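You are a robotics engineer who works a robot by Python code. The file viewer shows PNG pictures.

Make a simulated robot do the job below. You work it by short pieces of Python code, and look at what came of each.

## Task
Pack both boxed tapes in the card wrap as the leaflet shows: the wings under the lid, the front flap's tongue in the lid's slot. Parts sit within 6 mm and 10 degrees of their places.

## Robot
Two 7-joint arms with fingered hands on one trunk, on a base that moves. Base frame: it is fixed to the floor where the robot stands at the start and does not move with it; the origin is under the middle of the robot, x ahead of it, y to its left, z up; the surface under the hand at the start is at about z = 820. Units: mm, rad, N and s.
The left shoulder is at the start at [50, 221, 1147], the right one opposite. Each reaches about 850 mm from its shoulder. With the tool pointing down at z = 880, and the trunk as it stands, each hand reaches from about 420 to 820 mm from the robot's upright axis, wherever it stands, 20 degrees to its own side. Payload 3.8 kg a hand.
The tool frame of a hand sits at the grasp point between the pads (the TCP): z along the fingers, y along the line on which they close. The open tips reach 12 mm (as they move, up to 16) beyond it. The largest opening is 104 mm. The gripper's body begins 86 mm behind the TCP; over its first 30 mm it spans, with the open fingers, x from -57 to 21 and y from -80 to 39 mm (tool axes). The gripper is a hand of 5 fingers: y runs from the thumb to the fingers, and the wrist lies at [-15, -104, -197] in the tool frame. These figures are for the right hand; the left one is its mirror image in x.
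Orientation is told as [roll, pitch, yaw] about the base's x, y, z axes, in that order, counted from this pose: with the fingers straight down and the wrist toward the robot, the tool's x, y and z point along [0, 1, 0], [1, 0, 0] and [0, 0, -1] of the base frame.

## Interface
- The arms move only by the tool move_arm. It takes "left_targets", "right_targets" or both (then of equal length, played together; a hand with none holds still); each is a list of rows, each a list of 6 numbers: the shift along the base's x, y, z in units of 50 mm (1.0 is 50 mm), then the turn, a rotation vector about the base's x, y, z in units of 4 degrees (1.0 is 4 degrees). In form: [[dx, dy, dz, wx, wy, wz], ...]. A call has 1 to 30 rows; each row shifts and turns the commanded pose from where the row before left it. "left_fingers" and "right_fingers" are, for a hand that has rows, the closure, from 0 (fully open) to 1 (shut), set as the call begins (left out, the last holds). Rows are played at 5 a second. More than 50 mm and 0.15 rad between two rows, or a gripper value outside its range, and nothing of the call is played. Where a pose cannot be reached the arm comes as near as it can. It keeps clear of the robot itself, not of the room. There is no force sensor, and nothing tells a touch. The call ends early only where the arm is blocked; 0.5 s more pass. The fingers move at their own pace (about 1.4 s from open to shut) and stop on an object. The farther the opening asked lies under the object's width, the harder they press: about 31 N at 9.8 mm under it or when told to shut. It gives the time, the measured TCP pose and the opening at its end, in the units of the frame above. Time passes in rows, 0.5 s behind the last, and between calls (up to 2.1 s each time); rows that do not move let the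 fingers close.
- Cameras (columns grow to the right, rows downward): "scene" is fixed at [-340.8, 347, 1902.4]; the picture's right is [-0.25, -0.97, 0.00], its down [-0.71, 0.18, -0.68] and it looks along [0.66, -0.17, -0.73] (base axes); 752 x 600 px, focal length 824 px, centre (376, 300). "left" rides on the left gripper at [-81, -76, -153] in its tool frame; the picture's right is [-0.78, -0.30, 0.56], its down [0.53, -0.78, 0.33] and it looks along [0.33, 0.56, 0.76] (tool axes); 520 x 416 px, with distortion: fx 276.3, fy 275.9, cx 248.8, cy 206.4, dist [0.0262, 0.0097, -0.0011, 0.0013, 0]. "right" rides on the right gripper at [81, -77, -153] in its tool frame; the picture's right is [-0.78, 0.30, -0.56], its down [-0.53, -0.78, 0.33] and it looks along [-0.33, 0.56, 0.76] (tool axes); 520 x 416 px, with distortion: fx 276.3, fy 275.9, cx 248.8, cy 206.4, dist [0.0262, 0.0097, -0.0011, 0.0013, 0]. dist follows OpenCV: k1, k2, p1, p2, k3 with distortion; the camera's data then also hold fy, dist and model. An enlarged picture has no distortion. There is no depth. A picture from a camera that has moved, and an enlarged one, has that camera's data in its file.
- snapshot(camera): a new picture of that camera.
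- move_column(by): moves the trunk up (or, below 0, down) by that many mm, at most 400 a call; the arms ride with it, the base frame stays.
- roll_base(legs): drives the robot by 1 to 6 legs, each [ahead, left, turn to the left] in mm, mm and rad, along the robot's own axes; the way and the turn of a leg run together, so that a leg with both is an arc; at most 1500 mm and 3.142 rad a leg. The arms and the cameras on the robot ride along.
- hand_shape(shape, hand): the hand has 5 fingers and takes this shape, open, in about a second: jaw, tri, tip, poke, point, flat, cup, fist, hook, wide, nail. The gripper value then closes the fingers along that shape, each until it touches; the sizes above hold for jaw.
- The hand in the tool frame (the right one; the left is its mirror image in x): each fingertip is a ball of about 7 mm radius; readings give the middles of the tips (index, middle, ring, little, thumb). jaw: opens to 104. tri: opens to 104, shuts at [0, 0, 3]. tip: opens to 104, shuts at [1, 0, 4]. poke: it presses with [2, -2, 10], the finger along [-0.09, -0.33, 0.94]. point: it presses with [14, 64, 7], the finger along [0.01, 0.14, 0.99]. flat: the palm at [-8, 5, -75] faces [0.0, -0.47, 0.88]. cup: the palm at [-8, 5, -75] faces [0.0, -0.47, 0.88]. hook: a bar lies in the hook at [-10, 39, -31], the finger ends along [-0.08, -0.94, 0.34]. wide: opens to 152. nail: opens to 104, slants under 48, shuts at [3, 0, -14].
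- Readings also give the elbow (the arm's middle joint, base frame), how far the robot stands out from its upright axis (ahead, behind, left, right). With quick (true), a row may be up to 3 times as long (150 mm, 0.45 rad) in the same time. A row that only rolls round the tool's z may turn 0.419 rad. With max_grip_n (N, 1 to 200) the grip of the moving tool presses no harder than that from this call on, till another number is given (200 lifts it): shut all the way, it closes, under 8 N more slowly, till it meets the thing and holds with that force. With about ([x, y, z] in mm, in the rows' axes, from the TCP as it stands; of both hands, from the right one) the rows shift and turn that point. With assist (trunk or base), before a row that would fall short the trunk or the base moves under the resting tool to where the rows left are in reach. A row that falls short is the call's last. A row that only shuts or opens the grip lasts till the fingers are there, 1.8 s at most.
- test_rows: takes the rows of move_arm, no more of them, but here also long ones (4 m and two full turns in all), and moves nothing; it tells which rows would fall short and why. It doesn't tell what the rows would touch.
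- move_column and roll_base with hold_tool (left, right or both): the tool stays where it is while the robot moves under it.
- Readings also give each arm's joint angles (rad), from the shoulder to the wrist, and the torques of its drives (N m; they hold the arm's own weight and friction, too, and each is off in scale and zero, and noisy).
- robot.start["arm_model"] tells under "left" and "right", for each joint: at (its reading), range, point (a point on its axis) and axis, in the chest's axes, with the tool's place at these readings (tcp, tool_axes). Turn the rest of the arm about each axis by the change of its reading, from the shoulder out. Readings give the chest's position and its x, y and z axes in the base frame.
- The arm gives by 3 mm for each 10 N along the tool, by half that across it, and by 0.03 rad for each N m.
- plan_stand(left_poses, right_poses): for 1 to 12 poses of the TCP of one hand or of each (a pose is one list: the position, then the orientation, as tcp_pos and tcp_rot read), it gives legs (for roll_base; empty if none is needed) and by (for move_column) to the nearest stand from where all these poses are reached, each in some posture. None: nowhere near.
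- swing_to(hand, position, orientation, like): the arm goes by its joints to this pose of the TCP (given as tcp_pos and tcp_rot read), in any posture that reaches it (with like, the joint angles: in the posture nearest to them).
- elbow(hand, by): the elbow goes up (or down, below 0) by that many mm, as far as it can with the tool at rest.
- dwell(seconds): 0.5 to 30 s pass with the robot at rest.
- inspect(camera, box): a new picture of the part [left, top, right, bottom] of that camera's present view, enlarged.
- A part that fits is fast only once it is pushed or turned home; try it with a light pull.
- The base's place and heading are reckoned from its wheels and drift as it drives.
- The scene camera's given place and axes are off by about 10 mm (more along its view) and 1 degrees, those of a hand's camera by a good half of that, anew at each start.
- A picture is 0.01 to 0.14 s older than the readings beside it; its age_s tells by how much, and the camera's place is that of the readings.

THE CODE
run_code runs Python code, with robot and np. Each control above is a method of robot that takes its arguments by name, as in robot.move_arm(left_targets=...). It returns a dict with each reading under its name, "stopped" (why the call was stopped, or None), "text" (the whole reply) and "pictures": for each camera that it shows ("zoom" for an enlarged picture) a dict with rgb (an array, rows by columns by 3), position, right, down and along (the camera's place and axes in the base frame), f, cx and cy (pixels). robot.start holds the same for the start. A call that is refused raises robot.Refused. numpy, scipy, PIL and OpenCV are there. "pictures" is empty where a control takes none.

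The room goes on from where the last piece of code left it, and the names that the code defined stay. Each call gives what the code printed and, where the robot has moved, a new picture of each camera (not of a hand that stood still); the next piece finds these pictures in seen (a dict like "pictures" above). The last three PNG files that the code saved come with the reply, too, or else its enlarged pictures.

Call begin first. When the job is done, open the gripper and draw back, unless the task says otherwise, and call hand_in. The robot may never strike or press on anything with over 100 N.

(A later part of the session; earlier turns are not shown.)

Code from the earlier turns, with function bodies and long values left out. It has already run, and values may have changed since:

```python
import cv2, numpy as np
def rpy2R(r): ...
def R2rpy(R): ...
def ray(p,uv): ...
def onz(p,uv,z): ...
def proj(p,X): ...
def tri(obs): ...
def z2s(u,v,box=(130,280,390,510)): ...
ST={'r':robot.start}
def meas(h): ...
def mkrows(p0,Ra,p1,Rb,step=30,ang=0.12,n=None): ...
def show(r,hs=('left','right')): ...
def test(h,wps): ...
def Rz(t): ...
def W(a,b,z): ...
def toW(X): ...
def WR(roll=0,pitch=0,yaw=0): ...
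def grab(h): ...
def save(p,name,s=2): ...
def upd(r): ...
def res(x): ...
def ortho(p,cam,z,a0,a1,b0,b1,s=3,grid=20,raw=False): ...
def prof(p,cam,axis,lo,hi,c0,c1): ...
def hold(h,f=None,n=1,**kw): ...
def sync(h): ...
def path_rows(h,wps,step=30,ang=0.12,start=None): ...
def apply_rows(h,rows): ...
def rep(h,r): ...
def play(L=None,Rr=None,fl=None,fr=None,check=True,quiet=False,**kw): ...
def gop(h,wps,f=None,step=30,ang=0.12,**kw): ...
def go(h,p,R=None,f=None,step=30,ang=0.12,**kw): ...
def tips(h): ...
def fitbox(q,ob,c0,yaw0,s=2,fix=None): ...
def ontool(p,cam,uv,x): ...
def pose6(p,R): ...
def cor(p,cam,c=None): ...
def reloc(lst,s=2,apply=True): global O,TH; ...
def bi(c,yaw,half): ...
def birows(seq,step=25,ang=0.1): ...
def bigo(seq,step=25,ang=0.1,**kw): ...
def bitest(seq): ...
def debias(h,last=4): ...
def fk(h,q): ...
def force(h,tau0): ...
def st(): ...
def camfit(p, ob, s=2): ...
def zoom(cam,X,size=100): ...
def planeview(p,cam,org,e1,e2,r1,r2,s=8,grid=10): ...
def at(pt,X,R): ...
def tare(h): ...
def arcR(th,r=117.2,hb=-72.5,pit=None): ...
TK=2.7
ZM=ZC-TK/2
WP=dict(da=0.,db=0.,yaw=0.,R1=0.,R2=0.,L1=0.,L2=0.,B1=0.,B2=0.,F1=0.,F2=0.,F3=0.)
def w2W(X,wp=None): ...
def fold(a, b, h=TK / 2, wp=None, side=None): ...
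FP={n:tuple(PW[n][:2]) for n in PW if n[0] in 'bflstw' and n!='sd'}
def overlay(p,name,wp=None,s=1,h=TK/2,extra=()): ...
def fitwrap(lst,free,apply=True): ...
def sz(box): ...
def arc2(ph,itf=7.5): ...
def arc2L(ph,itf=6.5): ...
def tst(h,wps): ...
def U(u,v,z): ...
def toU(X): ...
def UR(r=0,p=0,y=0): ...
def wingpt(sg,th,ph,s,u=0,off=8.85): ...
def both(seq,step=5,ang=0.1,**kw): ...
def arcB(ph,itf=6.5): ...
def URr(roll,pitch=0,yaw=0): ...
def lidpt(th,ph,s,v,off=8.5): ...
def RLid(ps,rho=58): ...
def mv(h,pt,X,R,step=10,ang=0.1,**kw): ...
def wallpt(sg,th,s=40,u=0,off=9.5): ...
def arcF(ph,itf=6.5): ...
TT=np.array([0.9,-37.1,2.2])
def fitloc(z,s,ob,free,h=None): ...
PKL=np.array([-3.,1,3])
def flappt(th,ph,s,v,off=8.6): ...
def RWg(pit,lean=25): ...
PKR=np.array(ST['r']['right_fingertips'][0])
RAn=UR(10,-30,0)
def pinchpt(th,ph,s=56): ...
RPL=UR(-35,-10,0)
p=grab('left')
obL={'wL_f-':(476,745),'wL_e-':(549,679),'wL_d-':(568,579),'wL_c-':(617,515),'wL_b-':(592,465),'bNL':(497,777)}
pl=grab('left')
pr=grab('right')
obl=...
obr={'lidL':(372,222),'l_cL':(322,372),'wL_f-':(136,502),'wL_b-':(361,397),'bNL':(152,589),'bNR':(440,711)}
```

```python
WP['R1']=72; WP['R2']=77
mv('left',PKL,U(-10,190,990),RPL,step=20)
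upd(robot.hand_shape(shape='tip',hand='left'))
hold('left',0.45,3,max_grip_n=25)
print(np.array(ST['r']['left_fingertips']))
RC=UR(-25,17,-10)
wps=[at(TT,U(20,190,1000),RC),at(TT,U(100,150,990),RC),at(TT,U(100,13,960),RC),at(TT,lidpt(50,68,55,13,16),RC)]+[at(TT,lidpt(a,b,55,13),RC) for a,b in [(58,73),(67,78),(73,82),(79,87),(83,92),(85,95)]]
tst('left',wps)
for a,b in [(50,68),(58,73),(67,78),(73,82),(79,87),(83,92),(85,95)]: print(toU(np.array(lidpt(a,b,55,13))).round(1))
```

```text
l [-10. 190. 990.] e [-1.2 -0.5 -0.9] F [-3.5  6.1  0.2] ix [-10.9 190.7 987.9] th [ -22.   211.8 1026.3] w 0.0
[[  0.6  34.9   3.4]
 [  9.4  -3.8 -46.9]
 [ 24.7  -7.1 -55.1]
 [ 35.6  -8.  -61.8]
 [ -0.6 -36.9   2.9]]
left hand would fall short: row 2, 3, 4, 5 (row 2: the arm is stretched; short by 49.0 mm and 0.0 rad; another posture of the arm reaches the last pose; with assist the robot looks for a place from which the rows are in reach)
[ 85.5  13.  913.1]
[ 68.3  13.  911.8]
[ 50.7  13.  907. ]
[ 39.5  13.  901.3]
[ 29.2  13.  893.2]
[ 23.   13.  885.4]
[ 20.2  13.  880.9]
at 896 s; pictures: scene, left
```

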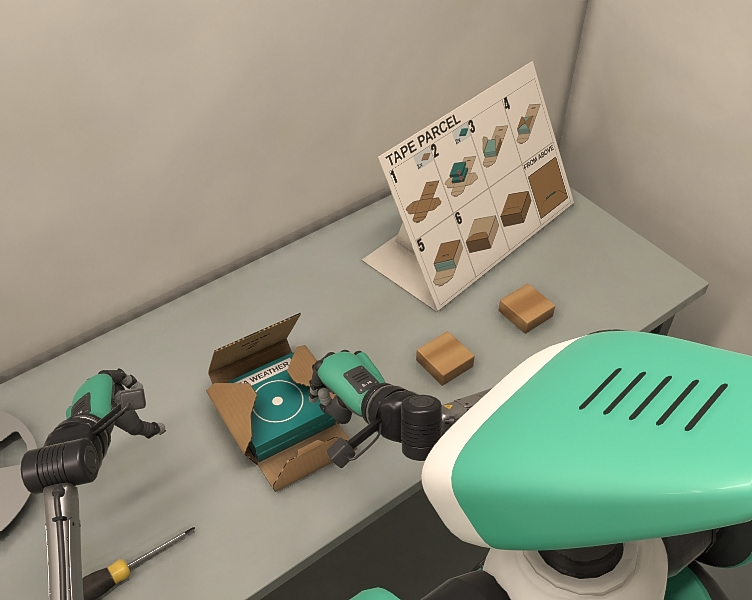

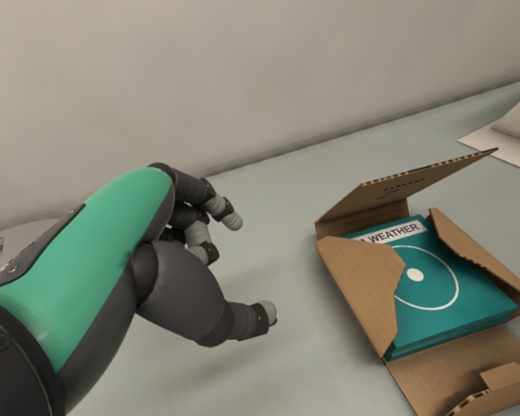

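```python
for pit,rol,yw in [(17,-25,-10),(10,-25,-10),(5,-30,-10),(5,-30,0),(0,-30,0)]:
    Rr_=UR(rol,pit,yw); print(pit,rol,yw)
    tst('left',[at(TT,U(20,190,1000),Rr_),at(TT,U(76,150,965),Rr_),at(TT,U(76,25,962),Rr_),at(TT,lidpt(50,68,100,20),Rr_),at(TT,lidpt(58,73,85,18),Rr_),at(TT,lidpt(67,78,68,15),RC),at(TT,lidpt(73,82,55,13),RC),at(TT,lidpt(85,95,55,13),RC)])
print(toU(np.array(lidpt(50,68,100,20))))
```

```text
17 -25 -10
left hand would fall short: row 2, 3 (row 2: the arm is stretched; short by 23.0 mm and 0.0 rad; another posture of the arm reaches the last pose; with assist the robot looks for a place from which the rows are in reach)
10 -25 -10
every row is in reach
5 -30 -10
every row is in reach
5 -30 0
every row is in reach
0 -30 0
every row is in reach
[ 64.35  20.   952.81]
at 896 s; pictures: scene
```

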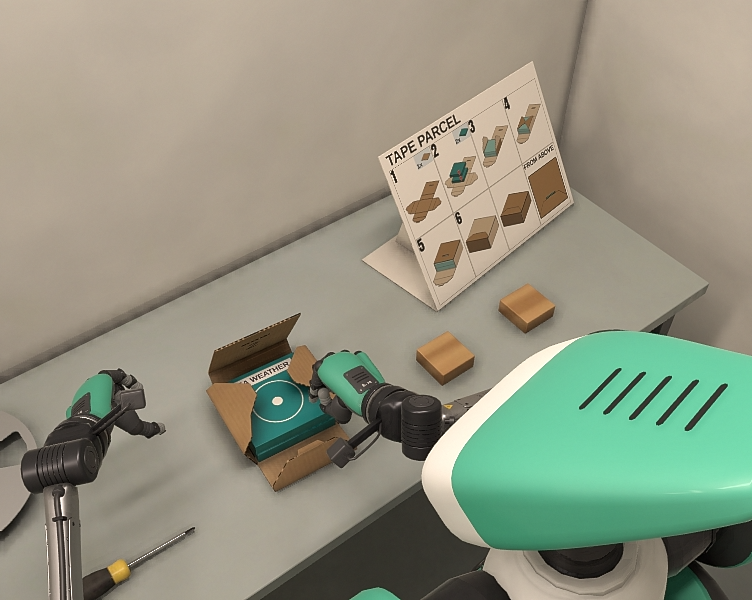

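```python
mv('right',PKR,U(-125,-110,950),RAn,step=20)
RS=UR(-25,8,-10)
mv('left',TT,U(20,190,1000),RS,step=20)
mv('left',TT,U(80,150,968),RS,step=20)
mv('left',TT,U(80,100,966),RS,step=15); tare('left')
pl=grab('left'); save(pl,'a.png',2)
```

```text
r [-125. -110.  950.] e [-3.   1.1 -0.4] F [-1.9 -4.8 -2.6] ix [-127.  -107.7  950. ] th [-151.4 -112.9  985.7] w 0.0
l [  20.  190. 1000.] e [-3.7 -1.8  1. ] F [ 1.5 -0.7  3.4] ix [ 86.5 174.7 990.2] th [  16.4  186.3 1000.8] w 57.4
l [ 80. 150. 968.] e [-1.8  2.2  0.8] F [-3.5 -0.7  6.7] ix [147.9 138.9 957.8] th [ 77.9 150.4 968.9] w 57.4
l [ 80. 100. 966.] e [-0.4 -0.7  2.8] F [-2.8 -0.6  6.6] ix [149.6  86.1 957.8] th [ 79.6  97.7 968.9] w 57.4
at 902 s; pictures: scene, right, left, a.png
```

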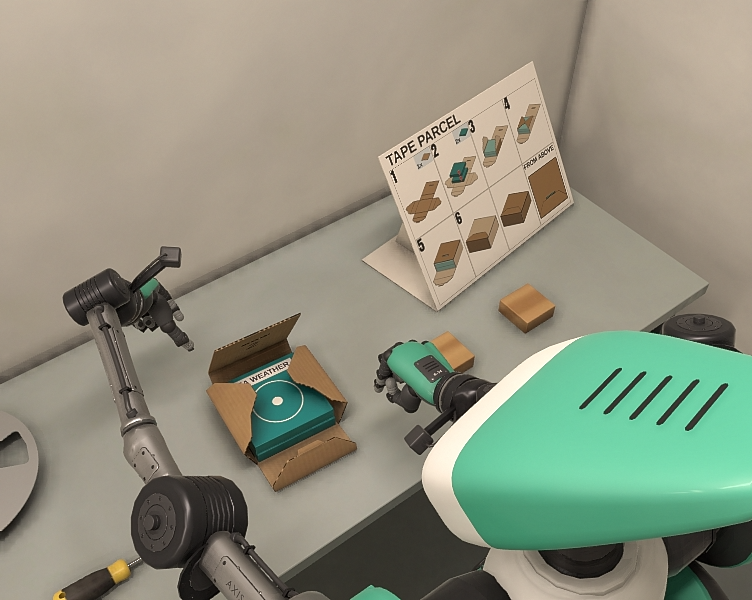

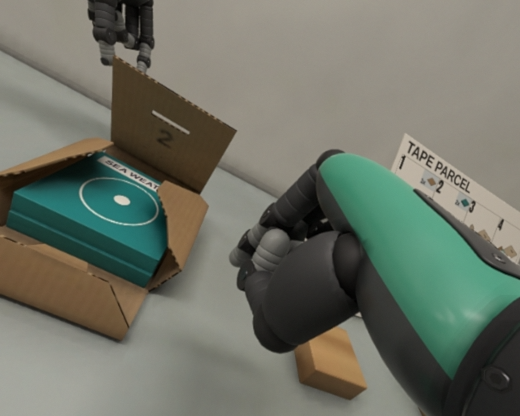

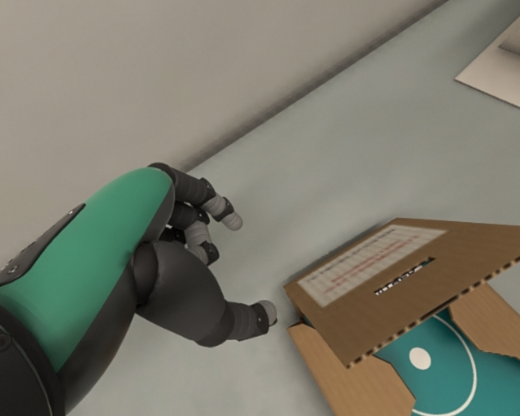

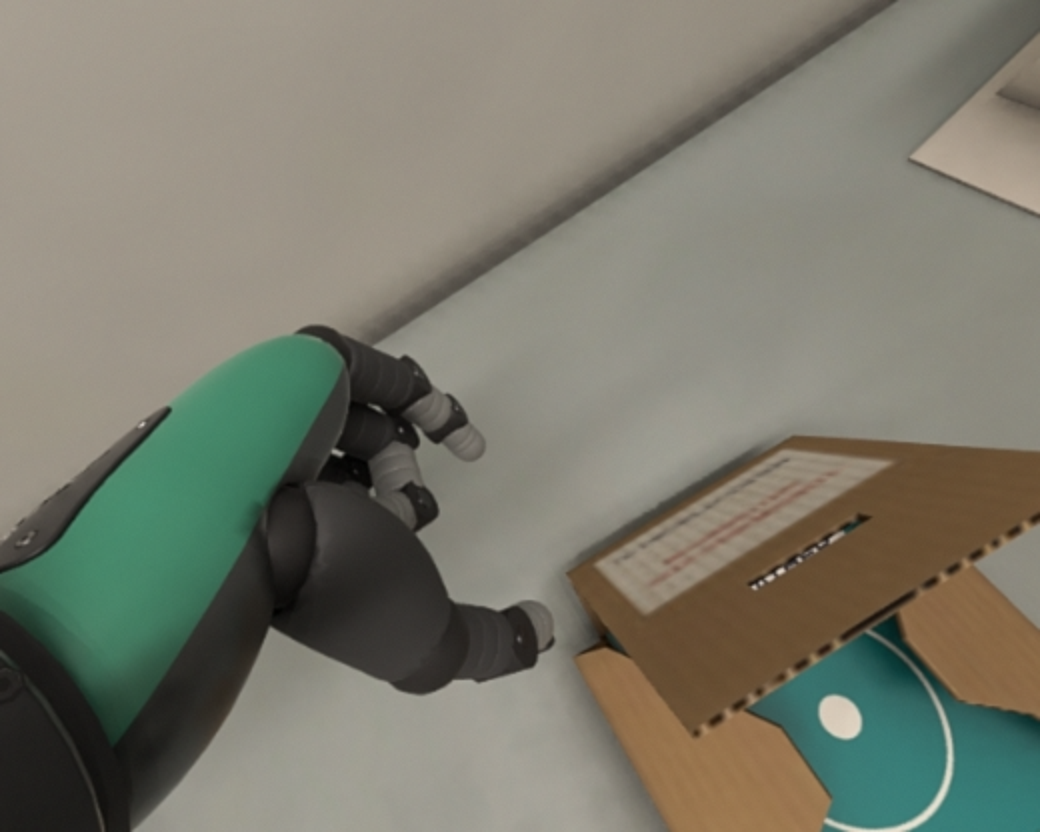

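```python
mv('left',TT,U(81,60,950),RS,step=12)
mv('left',TT,U(81,20,945),RS,step=12)
tare('left')
mv('left',TT,lidpt(49,68,82,20),RS,step=5)
mv('left',TT,lidpt(55,71,77,19),UR(-25,11,-10),step=5)
mv('left',TT,lidpt(61,75,71,17),UR(-25,14,-10),step=5)
mv('left',TT,lidpt(67,78,64,15),RC,step=5)
pl=grab('left'); save(pl,'a.png',2); pr=grab('right'); save(pr,'b.png',2)
```

```text
l [ 81.  60. 950.] e [-0.2 -2.1 -1.1] F [-0.7 -0.5 -0.2] ix [150.9  44.8 937.9] th [ 80.9  56.3 949. ] w 57.4
l [ 81.  20. 945.] e [-1.6  0.9  0.8] F [ 0.4 -1.7  0.9] ix [149.2   7.7 934.8] th [ 79.2  19.  945.8] w 57.4
l [ 74.8  20.  936.9] e [-0.2  1.6  1.9] F [ 0.5 -0.  -0.9] ix [144.5   8.5 927.8] th [ 74.4  19.8 938.8] w 57.4
l [ 61.8  19.  930.5] e [ 0.3 -0.3  0.1] F [ 0.8 -0.  -0.6] ix [131.4   5.8 916. ] th [ 62.   17.  930.6] w 57.4
l [ 50.5  17.  921.5] e [-1.7  0.8  1.1] F [-0.7  0.9 -1.7] ix [117.2   4.8 904.4] th [ 49.5  16.6 923.1] w 56.4
l [ 43.3  15.  912.1] e [-0.6  0.9  0.9] F [-0.7  0.5 -1.2] ix [110.1   3.3 891.3] th [ 42.4  14.3 912.3] w 58.3
at 909 s; pictures: scene, left, a.png, b.png
```

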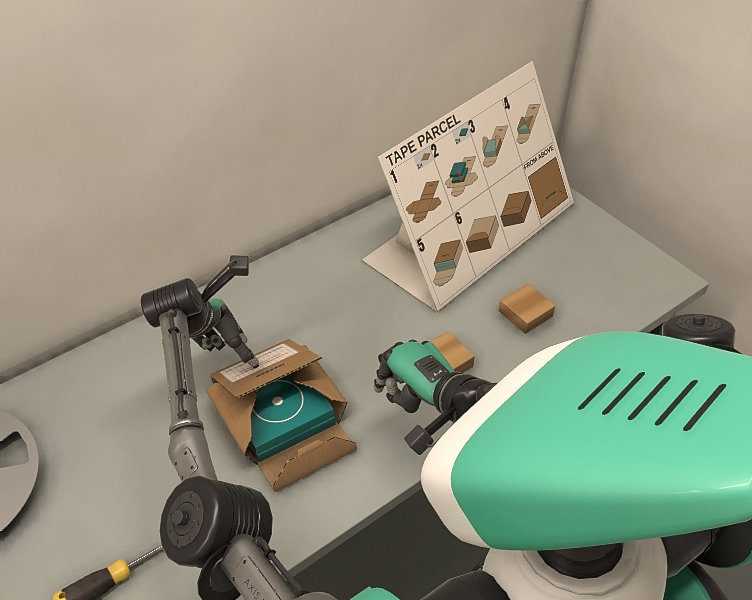

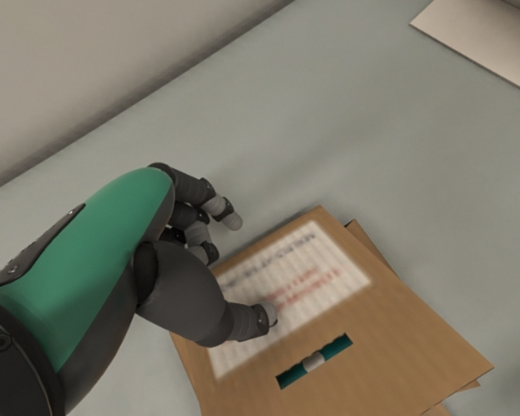

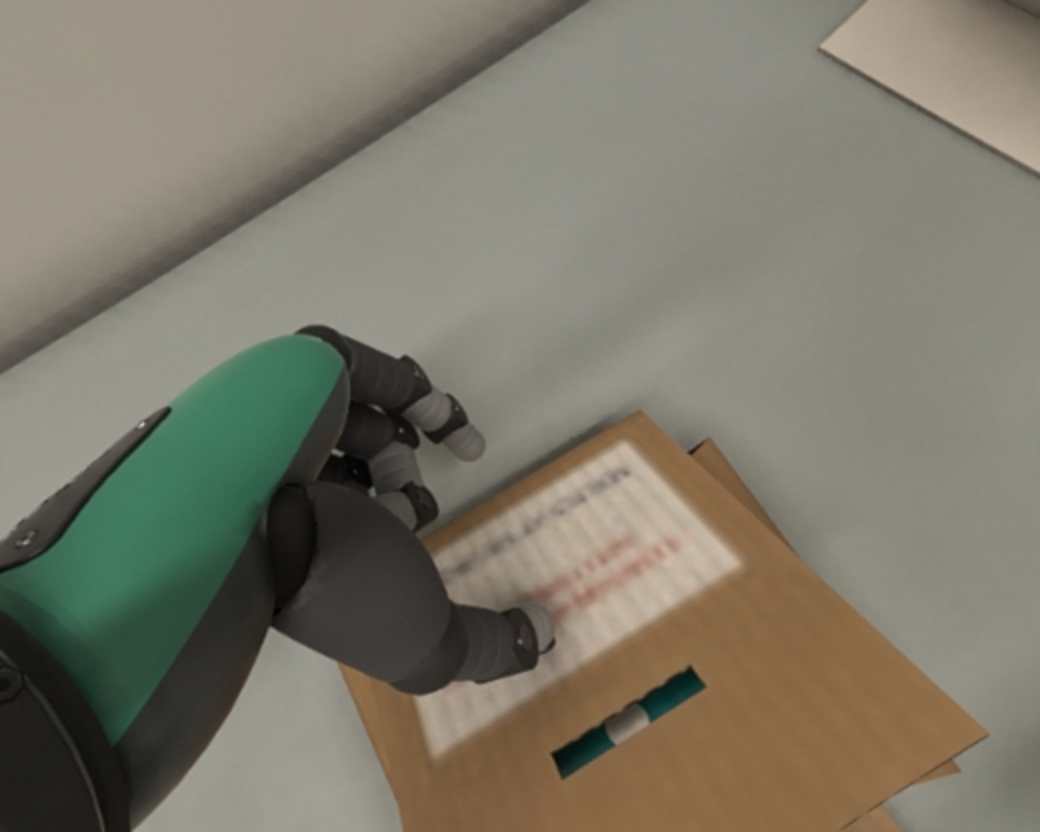

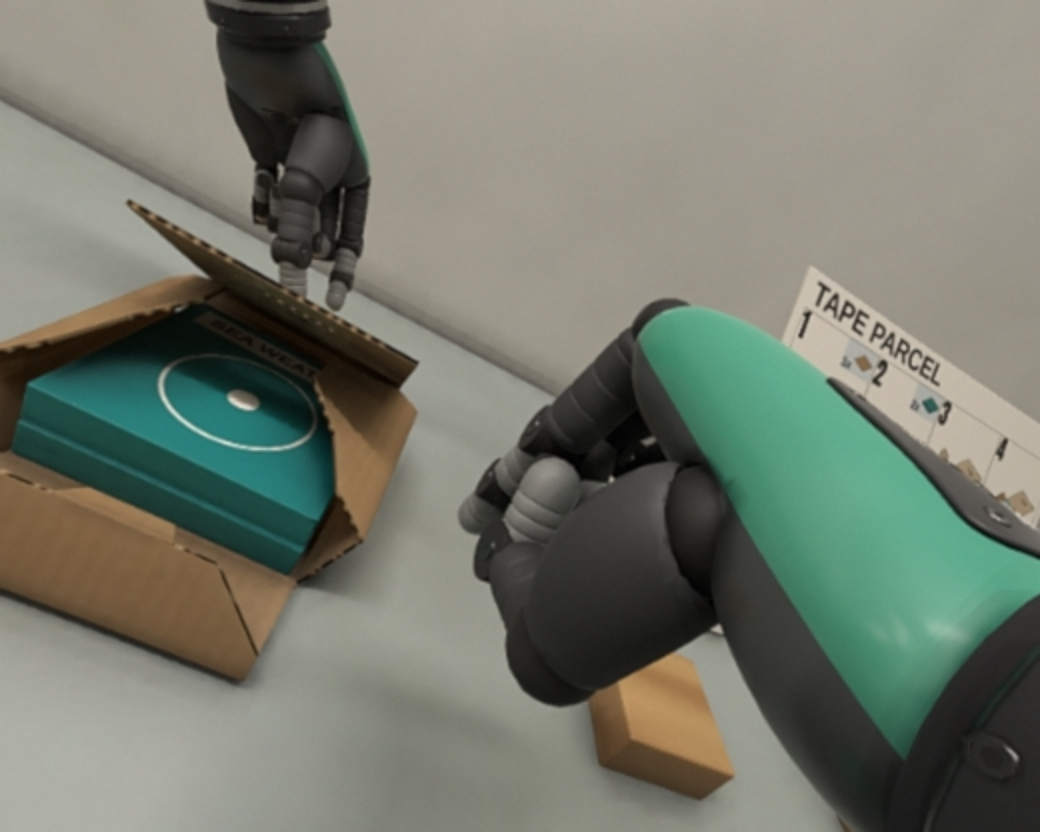

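```python
WP['B1']=67; WP['B2']=78
fitwrap([(pl,2,{'l_cR-':(640,410),'lidR-':(988,735)}),(pr,2,{'lidL':(128,202),'lidR':(416,363)})],['B1','B2'])
mv('left',TT,lidpt(73,82,58,13),RC,step=4)
mv('left',TT,lidpt(79,87,55,13),RC,step=4)
pl=grab('left'); save(pl,'a.png',2); pr=grab('right'); save(pr,'b.png',2)
```

```text
{'B1': 66.7, 'B2': 80.9} res mm [ 0.7 -2.1  2.7 -2.2 -0.3  0.8  0.9  1.4]
l [ 36.8  13.  902.5] e [0.3 1.5 1.9] F [-1.8 -0.2 -3.7] ix [104.4   1.9 882.5] th [ 36.7  14.3 904.3] w 56.4
l [ 29.2  13.  893.2] e [-0.2 -0.2  1.6] F [-1.7 -0.2 -4.5] ix [ 96.6   0.2 872.9] th [ 28.9  11.8 894.9] w 57.5
at 911 s; pictures: scene, left, a.png, b.png
```

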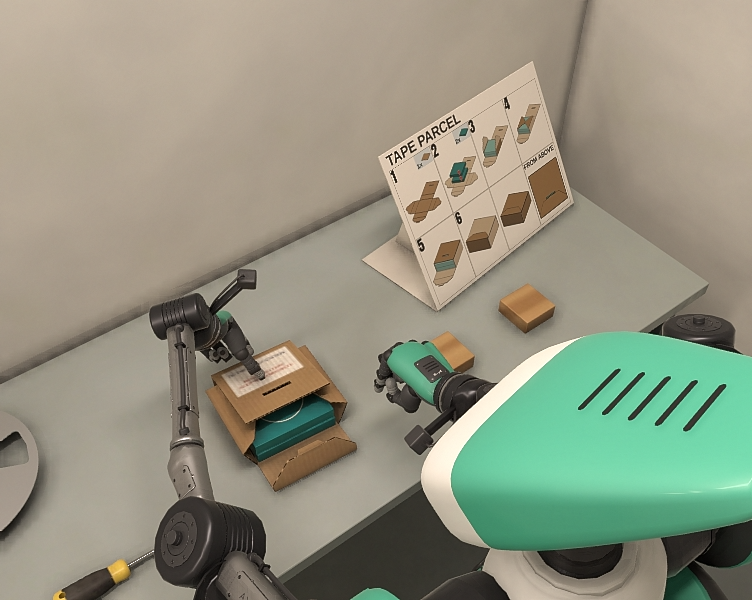

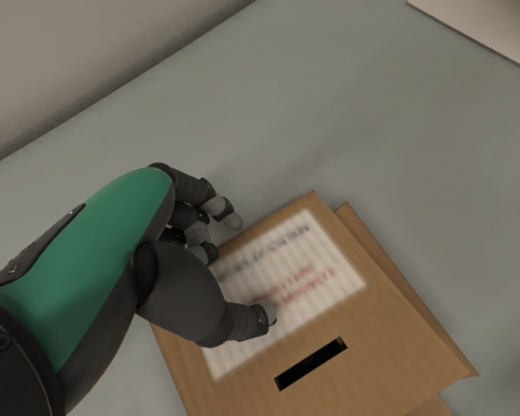

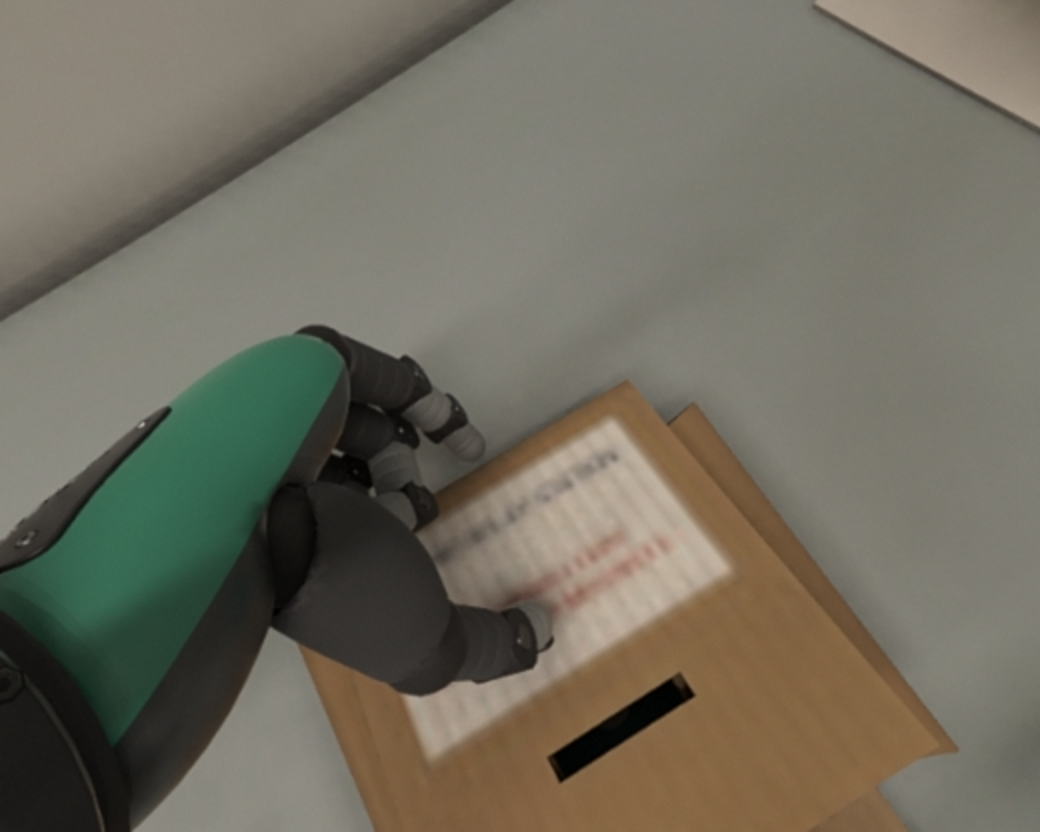

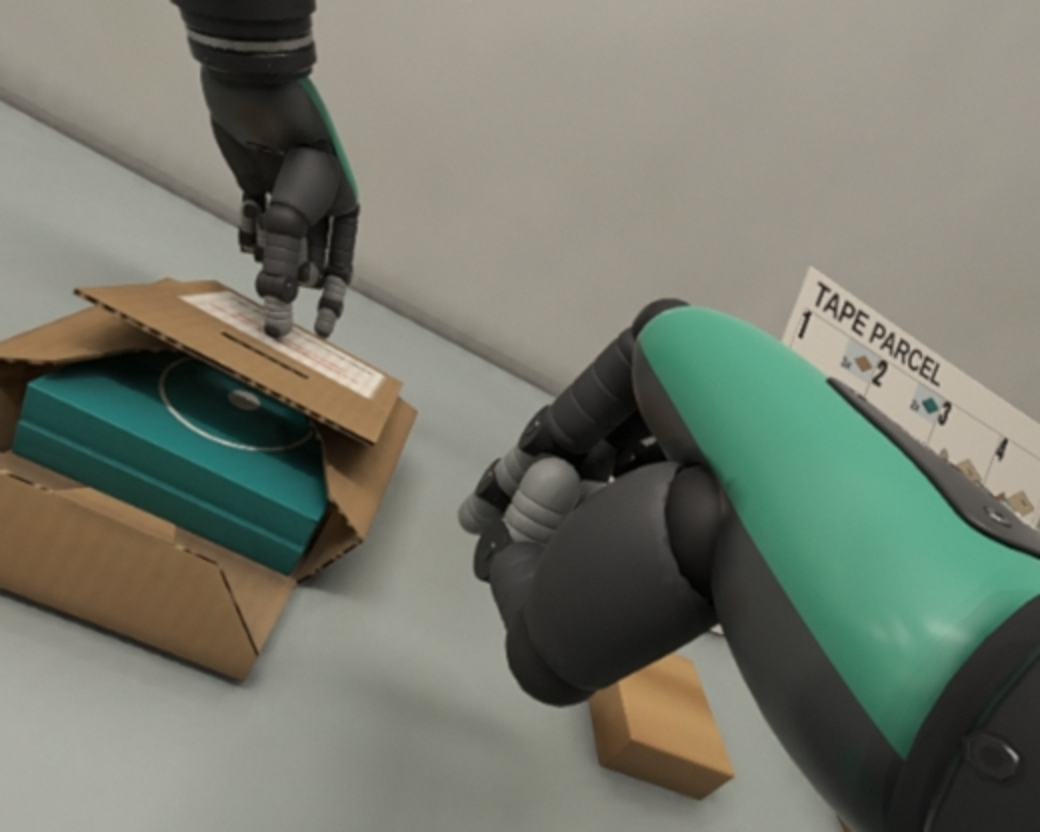

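```python
mv('left',TT,lidpt(83,92,55,13),RC,step=3)
mv('left',TT,lidpt(85,95,55,13),RC,step=3)
mv('left',TT,U(14,13,879.5),RC,step=3)
mv('left',TT,U(10.5,13,879.5),RC,step=3)
pl=grab('left'); save(pl,'a.png',2); pr=grab('right'); save(pr,'b.png',2)
z=sz([185,320,375,500]); save(z,'c.png',1)
```

```text
l [ 23.   13.  885.4] e [-0.6 -0.2  3.6] F [-1.4  0.9 -4.3] ix [ 89.8   0.1 867.2] th [ 22.7  11.1 889.5] w 57.5
l [ 20.2  13.  880.9] e [-0.6 -0.4  1.5] F [ 0.3 -0.4 -5.3] ix [ 87.1   0.  860.4] th [ 19.8  11.6 882.3] w 57.9
l [ 14.   13.  879.5] e [-1.3  1.3  2.8] F [-2.2  0.4 -5.4] ix [ 80.4   1.4 859.1] th [ 13.7  13.3 881.9] w 57.3
l [ 10.5  13.  879.5] e [-0.2 -0.8  2.4] F [-2.   1.2 -6.4] ix [ 78.2  -0.6 858.7] th [ 10.1   9.7 881.6] w 57.5
at 915 s; pictures: scene, left, a.png, b.png, c.png
```

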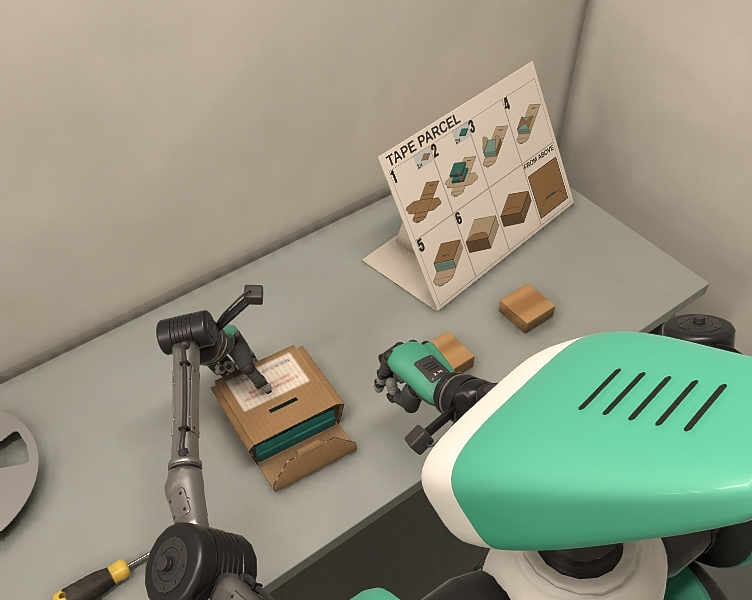

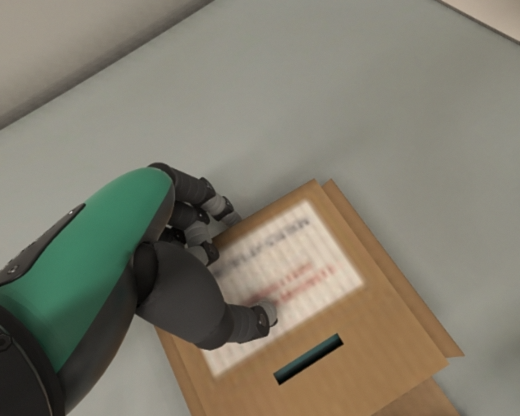

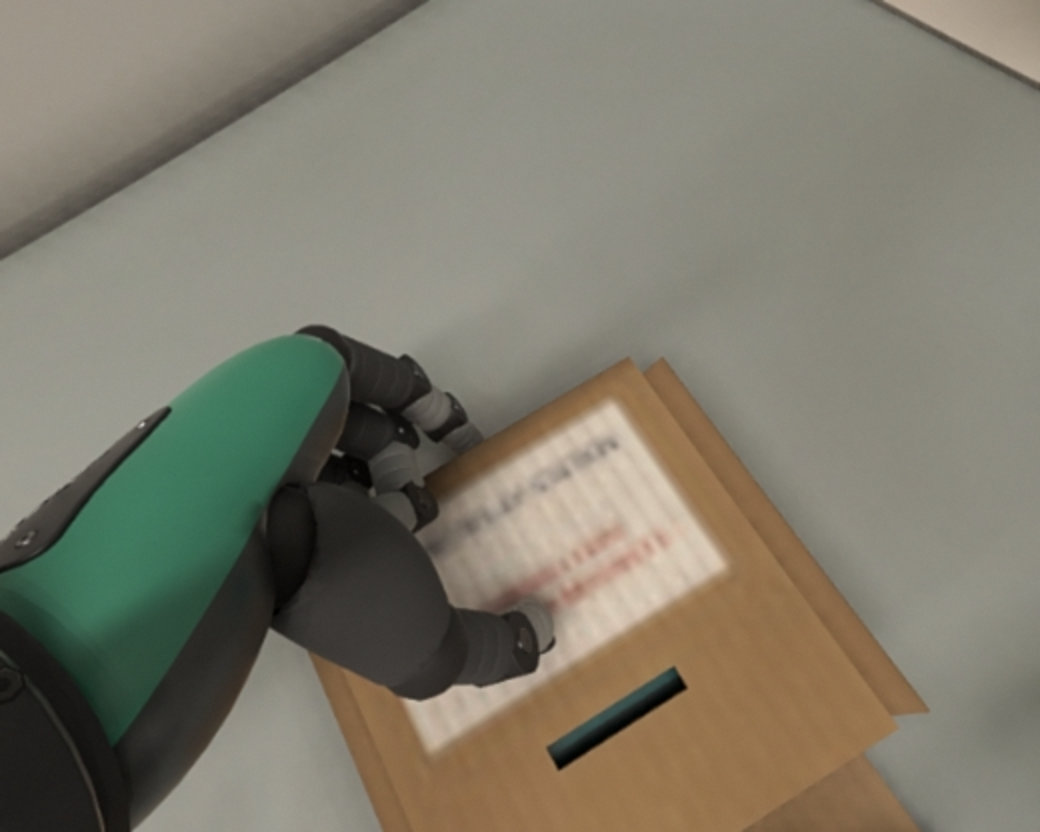

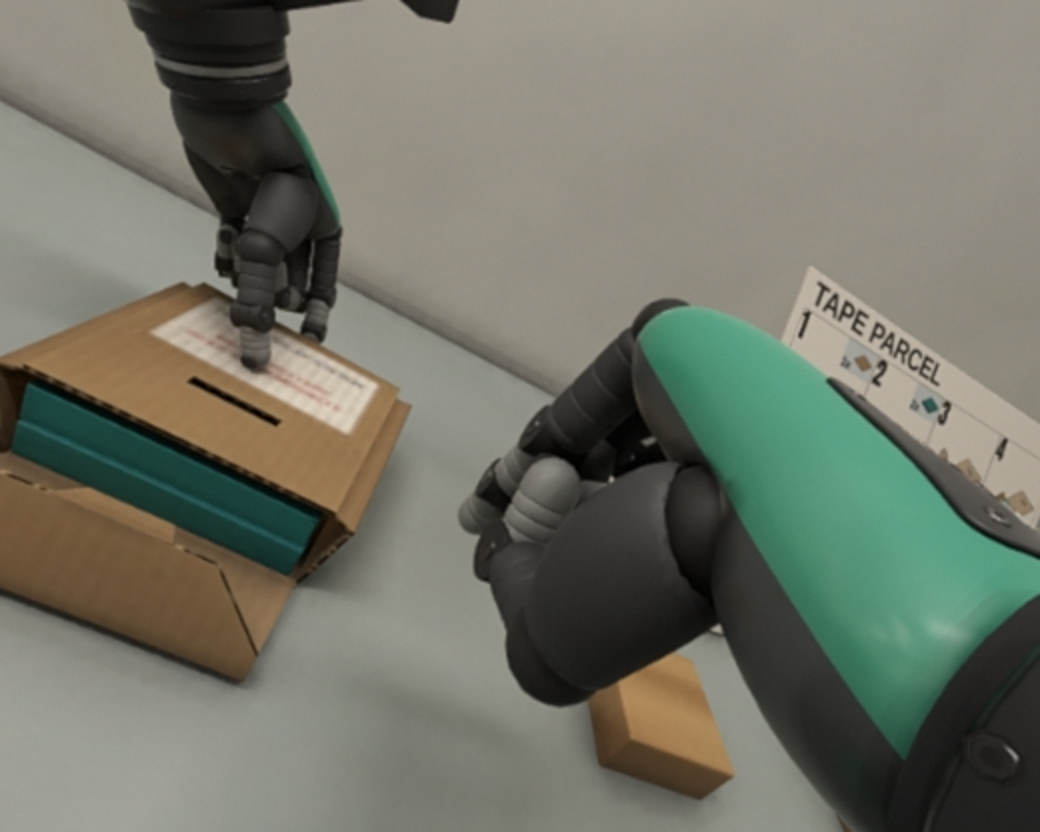

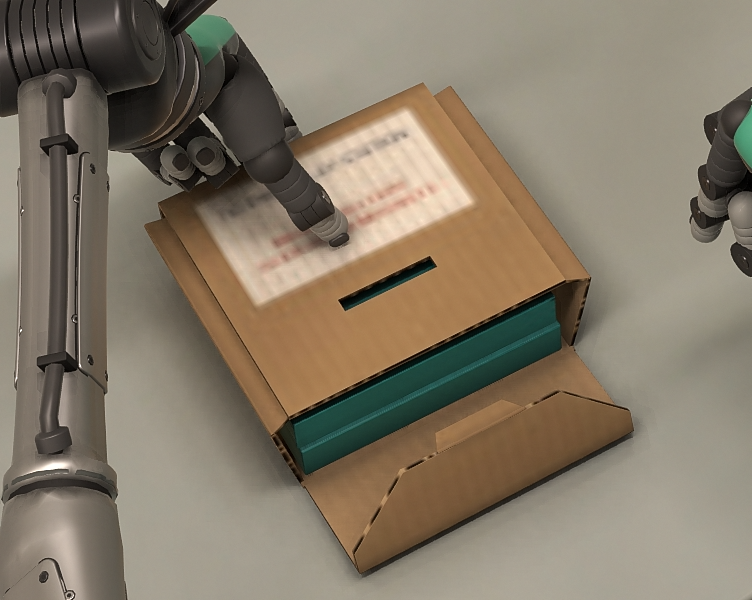

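```python
WP.update(B1=89,B2=91,L1=78,L2=100,R1=78,R2=100)
obs={'lidL-':(287,417),'lidR-':(565,280),'l_cL-':(159,203),'l_cR-':(423,82),'wL_f-':(272,435),'wR_f-':(590,277),'wL_cF-':(145,224),'wR_cF-':(451,87),'bNL':(304,485),'bNR':(571,347),'f_cL2-':(362,575),'f_cR2-':(634,432)}
o=fitloc(z,1,obs,['da','db','yaw','B1','B2','L1','R1','F1'])
obr={'lidL-':(20,366),'lidR-':(334,512),'l_cL-':(203,284),'l_cR-':(399,389),'wR_f-':(353,533),'wL_cF-':(185,282),'wR_cF-':(411,407),'bNR':(296,581),'f_cR2-':(244,682)}
o2=fitloc(pr,2,obr,['da','db','yaw','B1','B2','L1','R1','F1'])
obl={'lidR-':(898,729),'l_cR-':(630,357),'wR_f-':(929,712),'wR_cF-':(662,357),'bNR':(866,755)}
o3=fitloc(pl,2,obl,['da','db','yaw','B1','B2','R1'])
```

```text
{'da': -18.4, 'db': -18.4, 'yaw': -5.1, 'B1': 87.3, 'B2': 93.0, 'L1': 80.2, 'R1': 77.3, 'F1': 2.9} res mm [ 0.8 -0.3  0.1  0.1 -0.8 -0.2 -0.4  0.5  0.5  0.5  0.6  1.1  0.   0.3 -0.3 -0.2 -0.9 -1.3  0.9 -0.7 -0.8  0.1  0.4  0. ]
{'da': -18.0, 'db': -17.3, 'yaw': -5.0, 'B1': 89.2, 'B2': 91.5, 'L1': 81.1, 'R1': 76.7, 'F1': 2.4} res mm [ 0.4 -0.6 -0.4  0.8 -0.1 -0.7 -0.2  0.4  0.4  0.  -0.3  0.9 -0.1 -0.4  0.8  0.2 -0.6 -0.3]
{'da': -28.6, 'db': -15.2, 'yaw': -4.3, 'B1': 78.5, 'B2': 102.1, 'R1': 76.8} res mm [ -0.1   0.2  -2.1   1.5   9.3  10.6   4.    7.1 -12.6 -18.4]
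at 915 s; pictures: none, as the robot has not moved
```

```python
WP.update(da=-18.2,db=-17.8,yaw=-5.05,B1=88.3,B2=92.2,L1=80.5,L2=99,R1=77,R2=102,F1=3)
obs2={'f_cL2-':(362,575),'f_cR2-':(634,432),'f_c':(402,471),'f_b':(560,392),'f_d':(354,548),'f_a':(628,408),'t_c':(435,432),'t_b':(503,400)}
o=fitloc(z,1,obs2,['F1','F2','F3'])
o=fitloc(pr,2,{'f_cR2-':(244,682),'f_b':(219,564),'f_a':(257,653),'t_b':(174,526)},['F1','F2','F3'])
RPR=UR(35,-10,0)
mv('right',PKR,U(-40,-130,920),RPR,step=25,ang=0.15)
mv('right',PKR,U(0,-108,860),RPR,step=20); tare('right')
for th in [78,85,91]:
    mv('right',PKR,wallpt(-1,th,38,0,8.5),RPR,step=5)
pr=grab('right'); save(pr,'b.png',2)
z=sz([185,320,375,500]); save(z,'c.png',1)
```

```text
{'F1': 4.7, 'F2': 99.5, 'F3': 78.8} res mm [-1.5 -0.8 -0.2 -1.  -0.6  0.7 -0.3 -0.2 -1.1  1.5 -0.1  0.5  0.5  0.3 -0.4 -0.4]
{'F1': 3.1, 'F2': 102.7, 'F3': 83.2} res mm [ 0.3 -0.6  0.2  0.4  1.2  1.1  0.6  0.3]
r [ -40. -130.  920.] e [-2.4 -2.1  1.3] F [-5.7 -9.2  2.8] ix [ -41.2 -130.8  921.9] th [ -51.  -153.4  957.9] w 0.0
r [   0. -108.  860.] e [-1.1 -0.   0.5] F [-6.5 -7.9  4.4] ix [  -0.  -106.7  861.1] th [  -9.8 -129.3  897.1] w 0.0
r [  0.  -87.6 856.6] e [-1.9 -0.9  1.5] F [ 1.2  1.9 -0.1] ix [ -0.8 -87.2 858.7] th [ -10.6 -109.8  894.7] w 0.0
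r [  0.  -83.2 858.3] e [-2.7 -2.2  2.5] F [0.9 1.9 1.1] ix [ -1.5 -84.2 861.4] th [ -11.3 -106.7  897.4] w 0.0
r [ -0.  -79.2 859.3] e [-3.1 -2.7  0.2] F [ 1.4  3.6 -0. ] ix [ -2.  -81.6 859.4] th [ -11.7 -103.3  896.1] w 0.0
at 920 s; pictures: scene, right, b.png, c.png
```

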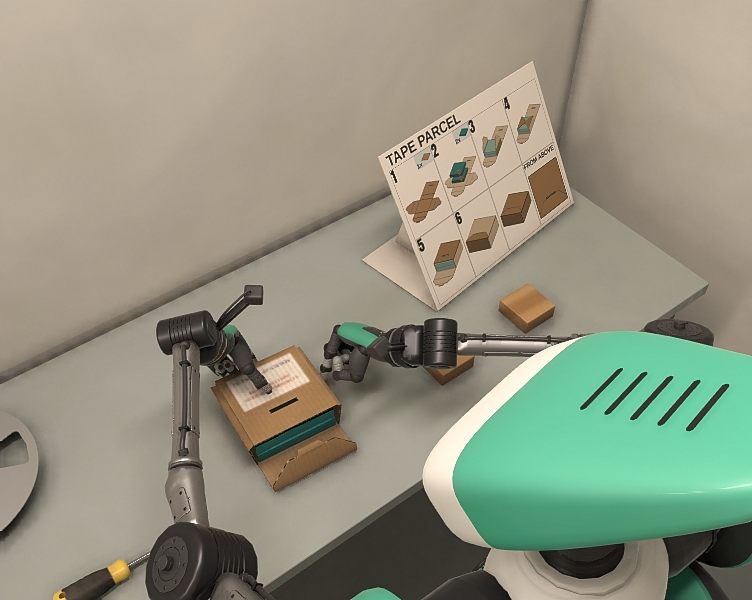

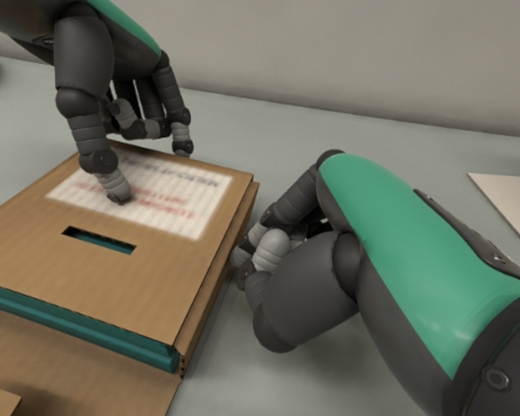

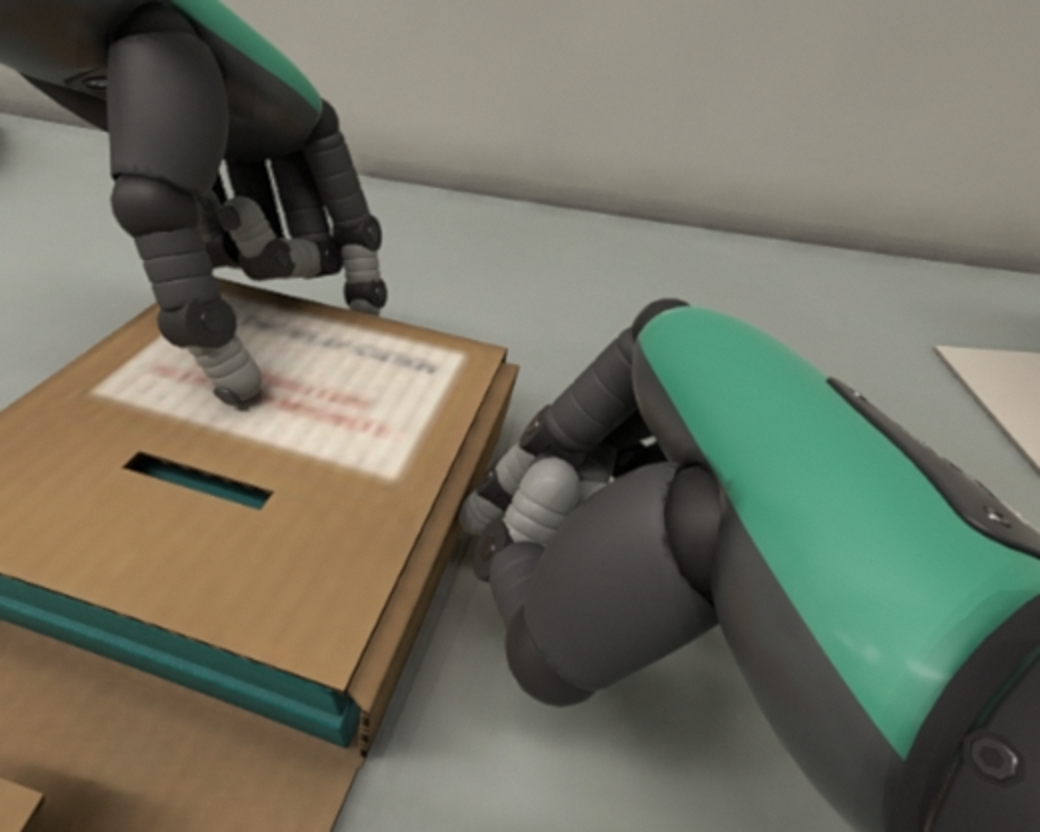

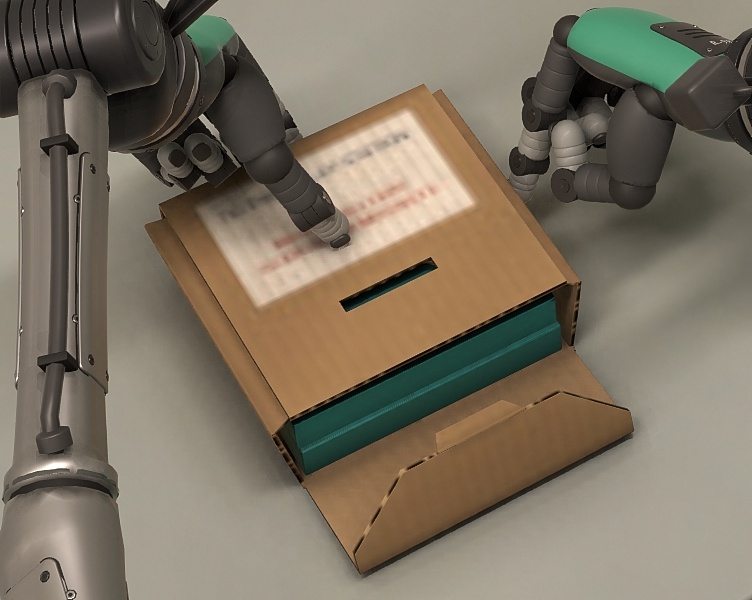

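```python
mv('right',PKR,U(0,-76.5,859.3),RPR,step=5)
mv('right',PKR,U(0,-100,864),RPR,step=12)
z=sz([265,420,365,500]); save(z,'c.png',1)
WP.update(F1=4,F2=100,F3=92)
overlay(z,'a.png',s=1,h=-TK/2)
```

```text
r [  0.  -76.5 859.3] e [-1.7 -2.2  2.1] F [0.5 3.4 0.1] ix [  0.4 -77.6 861.1] th [-10.2 -99.9 898. ] w 0.0
r [   0. -100.  864.] e [-3.  -1.7 -1.4] F [-2.4 -0.8  1.3] ix [  -2.  -101.7  862.5] th [ -11.7 -123.1  899.2] w 0.0
at 922 s; pictures: scene, right, c.png, a.png
```

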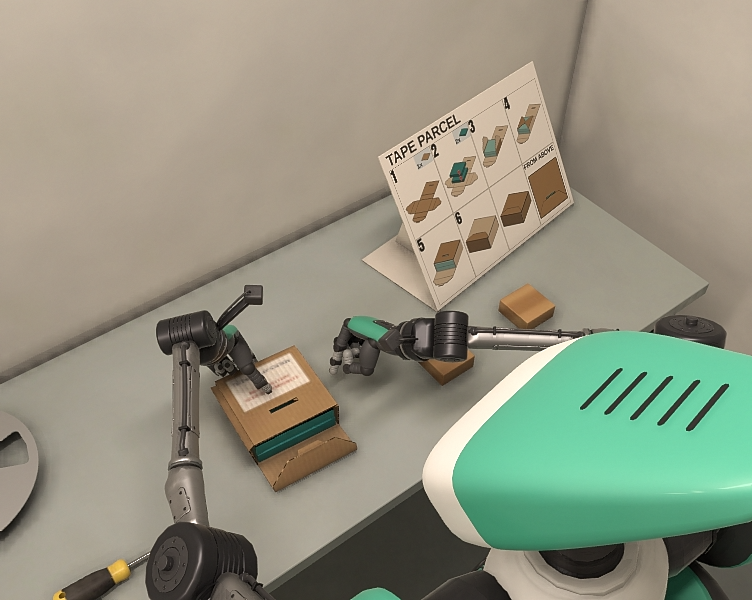

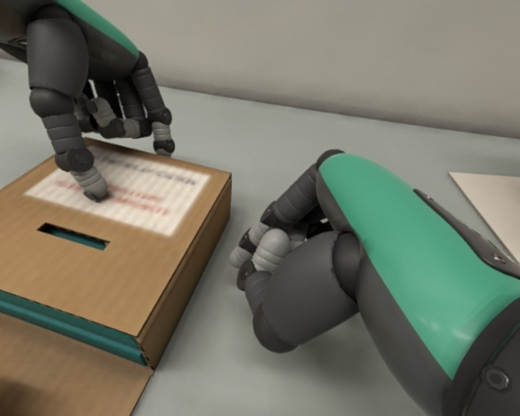

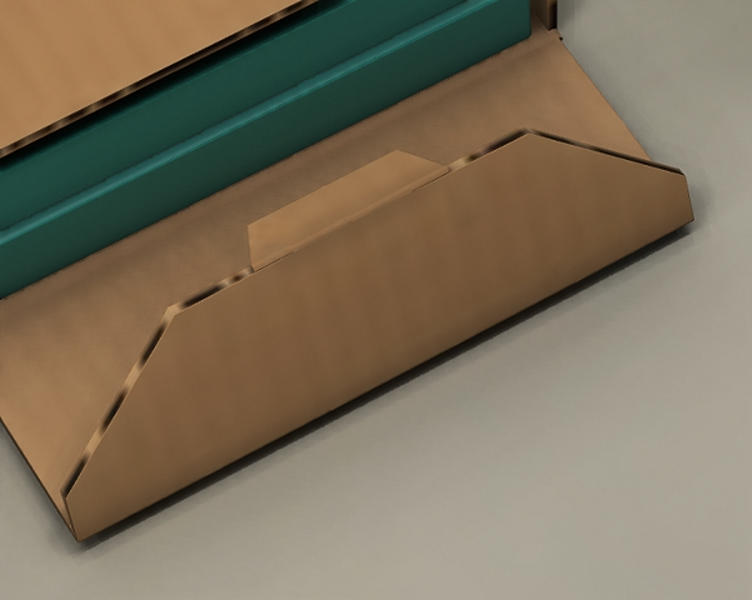

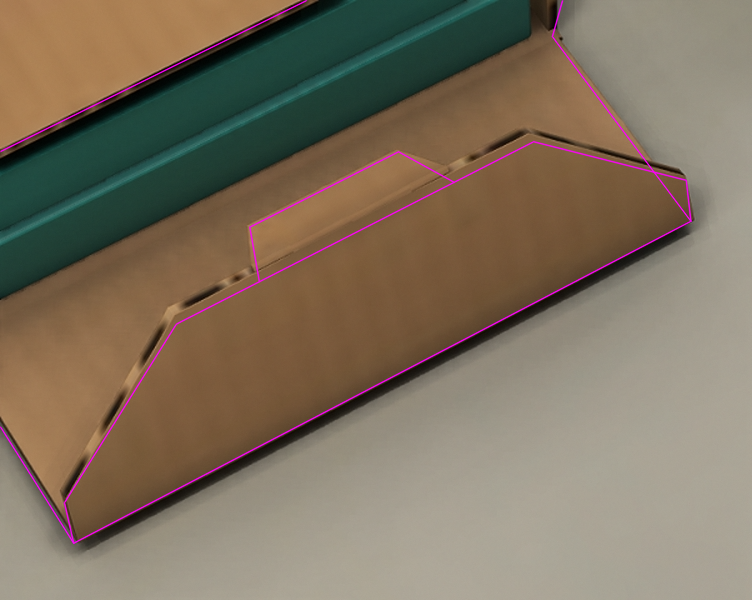

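```python
ob={'f_c-':(175,315),'f_b-':(528,134),'t_c-':(249,226),'t_b-':(397,151),'f_cL2-':(78,542),'f_cR2-':(694,220),'f_d-':(66,497),'f_a-':(686,176),'bNR':(556,36)}
o=fitloc(z,1,ob,['F1','F2','F3'])
o=fitloc(z,1,ob,['F1','F2','F3','da','db','yaw'])
def tng(F1,F2,F3):
    a=np.radians(np.cumsum([F1,F2,F3])); L=[55.1,41.7,12.5]
    P=[np.array([-70.75,ZM])]
    for l,t in zip(L,a): P.append(P[-1]+l*np.array([-np.cos(t),np.sin(t)]))
    return np.array(P)
for F2 in [103,100,97,94,90]:
    print(F2,[round(float(np.linalg.norm(tng(0,F2,F3)[3]-tng(0,0,0)[0])),1) for F3 in [85,92,100]])
for F1 in [30,40,50,60,70,80,85,90]:
    from scipy.optimize import brentq
    try: F2=brentq(lambda x:tng(F1,x,95)[3][1]-874,50,130)
    except: F2=np.nan
    print(F1,round(F2,1),tng(F1,min(F2,92),95)[1:].round(1).tolist())
```

```text
{'F1': 4.5, 'F2': 101.6, 'F3': 97.5} res mm [-0.6  0.5  0.2  0.2 -0.4  0.1 -0.3  0.1 -0.7 -0.4 -0.2 -0.5 -0.5  0.2 -0.1  0.2 -0.4 -1.7]
{'F1': 7.0, 'F2': 100.3, 'F3': 98.0, 'da': -20.1, 'db': -17.1, 'yaw': -4.9} res mm [-0.5  0.2  0.4 -0.2 -0.3  0.1 -0.1 -0.  -0.3 -0.   0.4 -0.5 -0.1  0.4  0.3  0.1  0.2 -0.2]
103 [51.2, 50.3, 49.5]
100 [53.4, 52.4, 51.6]
97 [55.5, 54.5, 53.6]
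94 [57.7, 56.6, 55.6]
90 [60.4, 59.3, 58.3]
30 96.4 [[-118.5, 848.7], [-96.4, 884.1], [-86.4, 876.5]]
40 98.7 [[-113.0, 856.6], [-85.1, 887.6], [-76.5, 878.4]]
50 98.4 [[-106.2, 863.4], [-73.3, 889.0], [-66.5, 878.5]]
60 96.0 [[-98.3, 868.9], [-61.5, 888.4], [-56.6, 876.9]]
70 91.5 [[-89.6, 872.9], [-50.0, 886.2], [-47.1, 874.0]]
80 84.9 [[-80.3, 875.4], [-40.1, 886.3], [-37.9, 874.0]]
85 80.7 [[-75.6, 876.0], [-35.1, 886.3], [-33.1, 874.0]]
90 76.0 [[-70.8, 876.2], [-30.3, 886.3], [-28.3, 874.0]]
at 922 s; pictures: none, as the robot has not moved
```

```python
WP.update(F1=4.5,F2=101.5,F3=97,R1=87,R2=93)
RF=UR(10,-5,0)
r=gop('right',[at(PKR,U(-50,-110,905),UR(22,-8,0)),at(PKR,U(-97,-34,900),RF)],step=25,ang=0.15,quiet=True)
mv('right',PKR,U(-97,-33,857),RF,step=12); tare('right')
mv('right',PKR,flappt(2,88,33,-32,-8.5),RF,step=6)
mv('right',PKR,flappt(1,76,33,-32,-8.5),RF,step=4)
z=sz([245,400,375,504]); save(z,'c.png',1)
```

```text
r [-97. -33. 857.] e [-1.6 -0.   1.5] F [ 2.   4.9 -2.5] ix [-97.2 -33.2 858.2] th [-104.6  -36.6  901.2] w 0.0
r [-117.3  -32.   856.1] e [-1.9 -1.1  1.4] F [-1.9 -0.1 -0.1] ix [-118.   -34.4  856.8] th [-125.2  -36.7  900. ] w 0.0
r [-125.   -32.   856.2] e [-2.  -1.   0.8] F [-0.1  2.8 -1.1] ix [-126.7  -33.8  856. ] th [-132.9  -36.6  899.5] w 0.0
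at 928 s; pictures: scene, right, c.png
```

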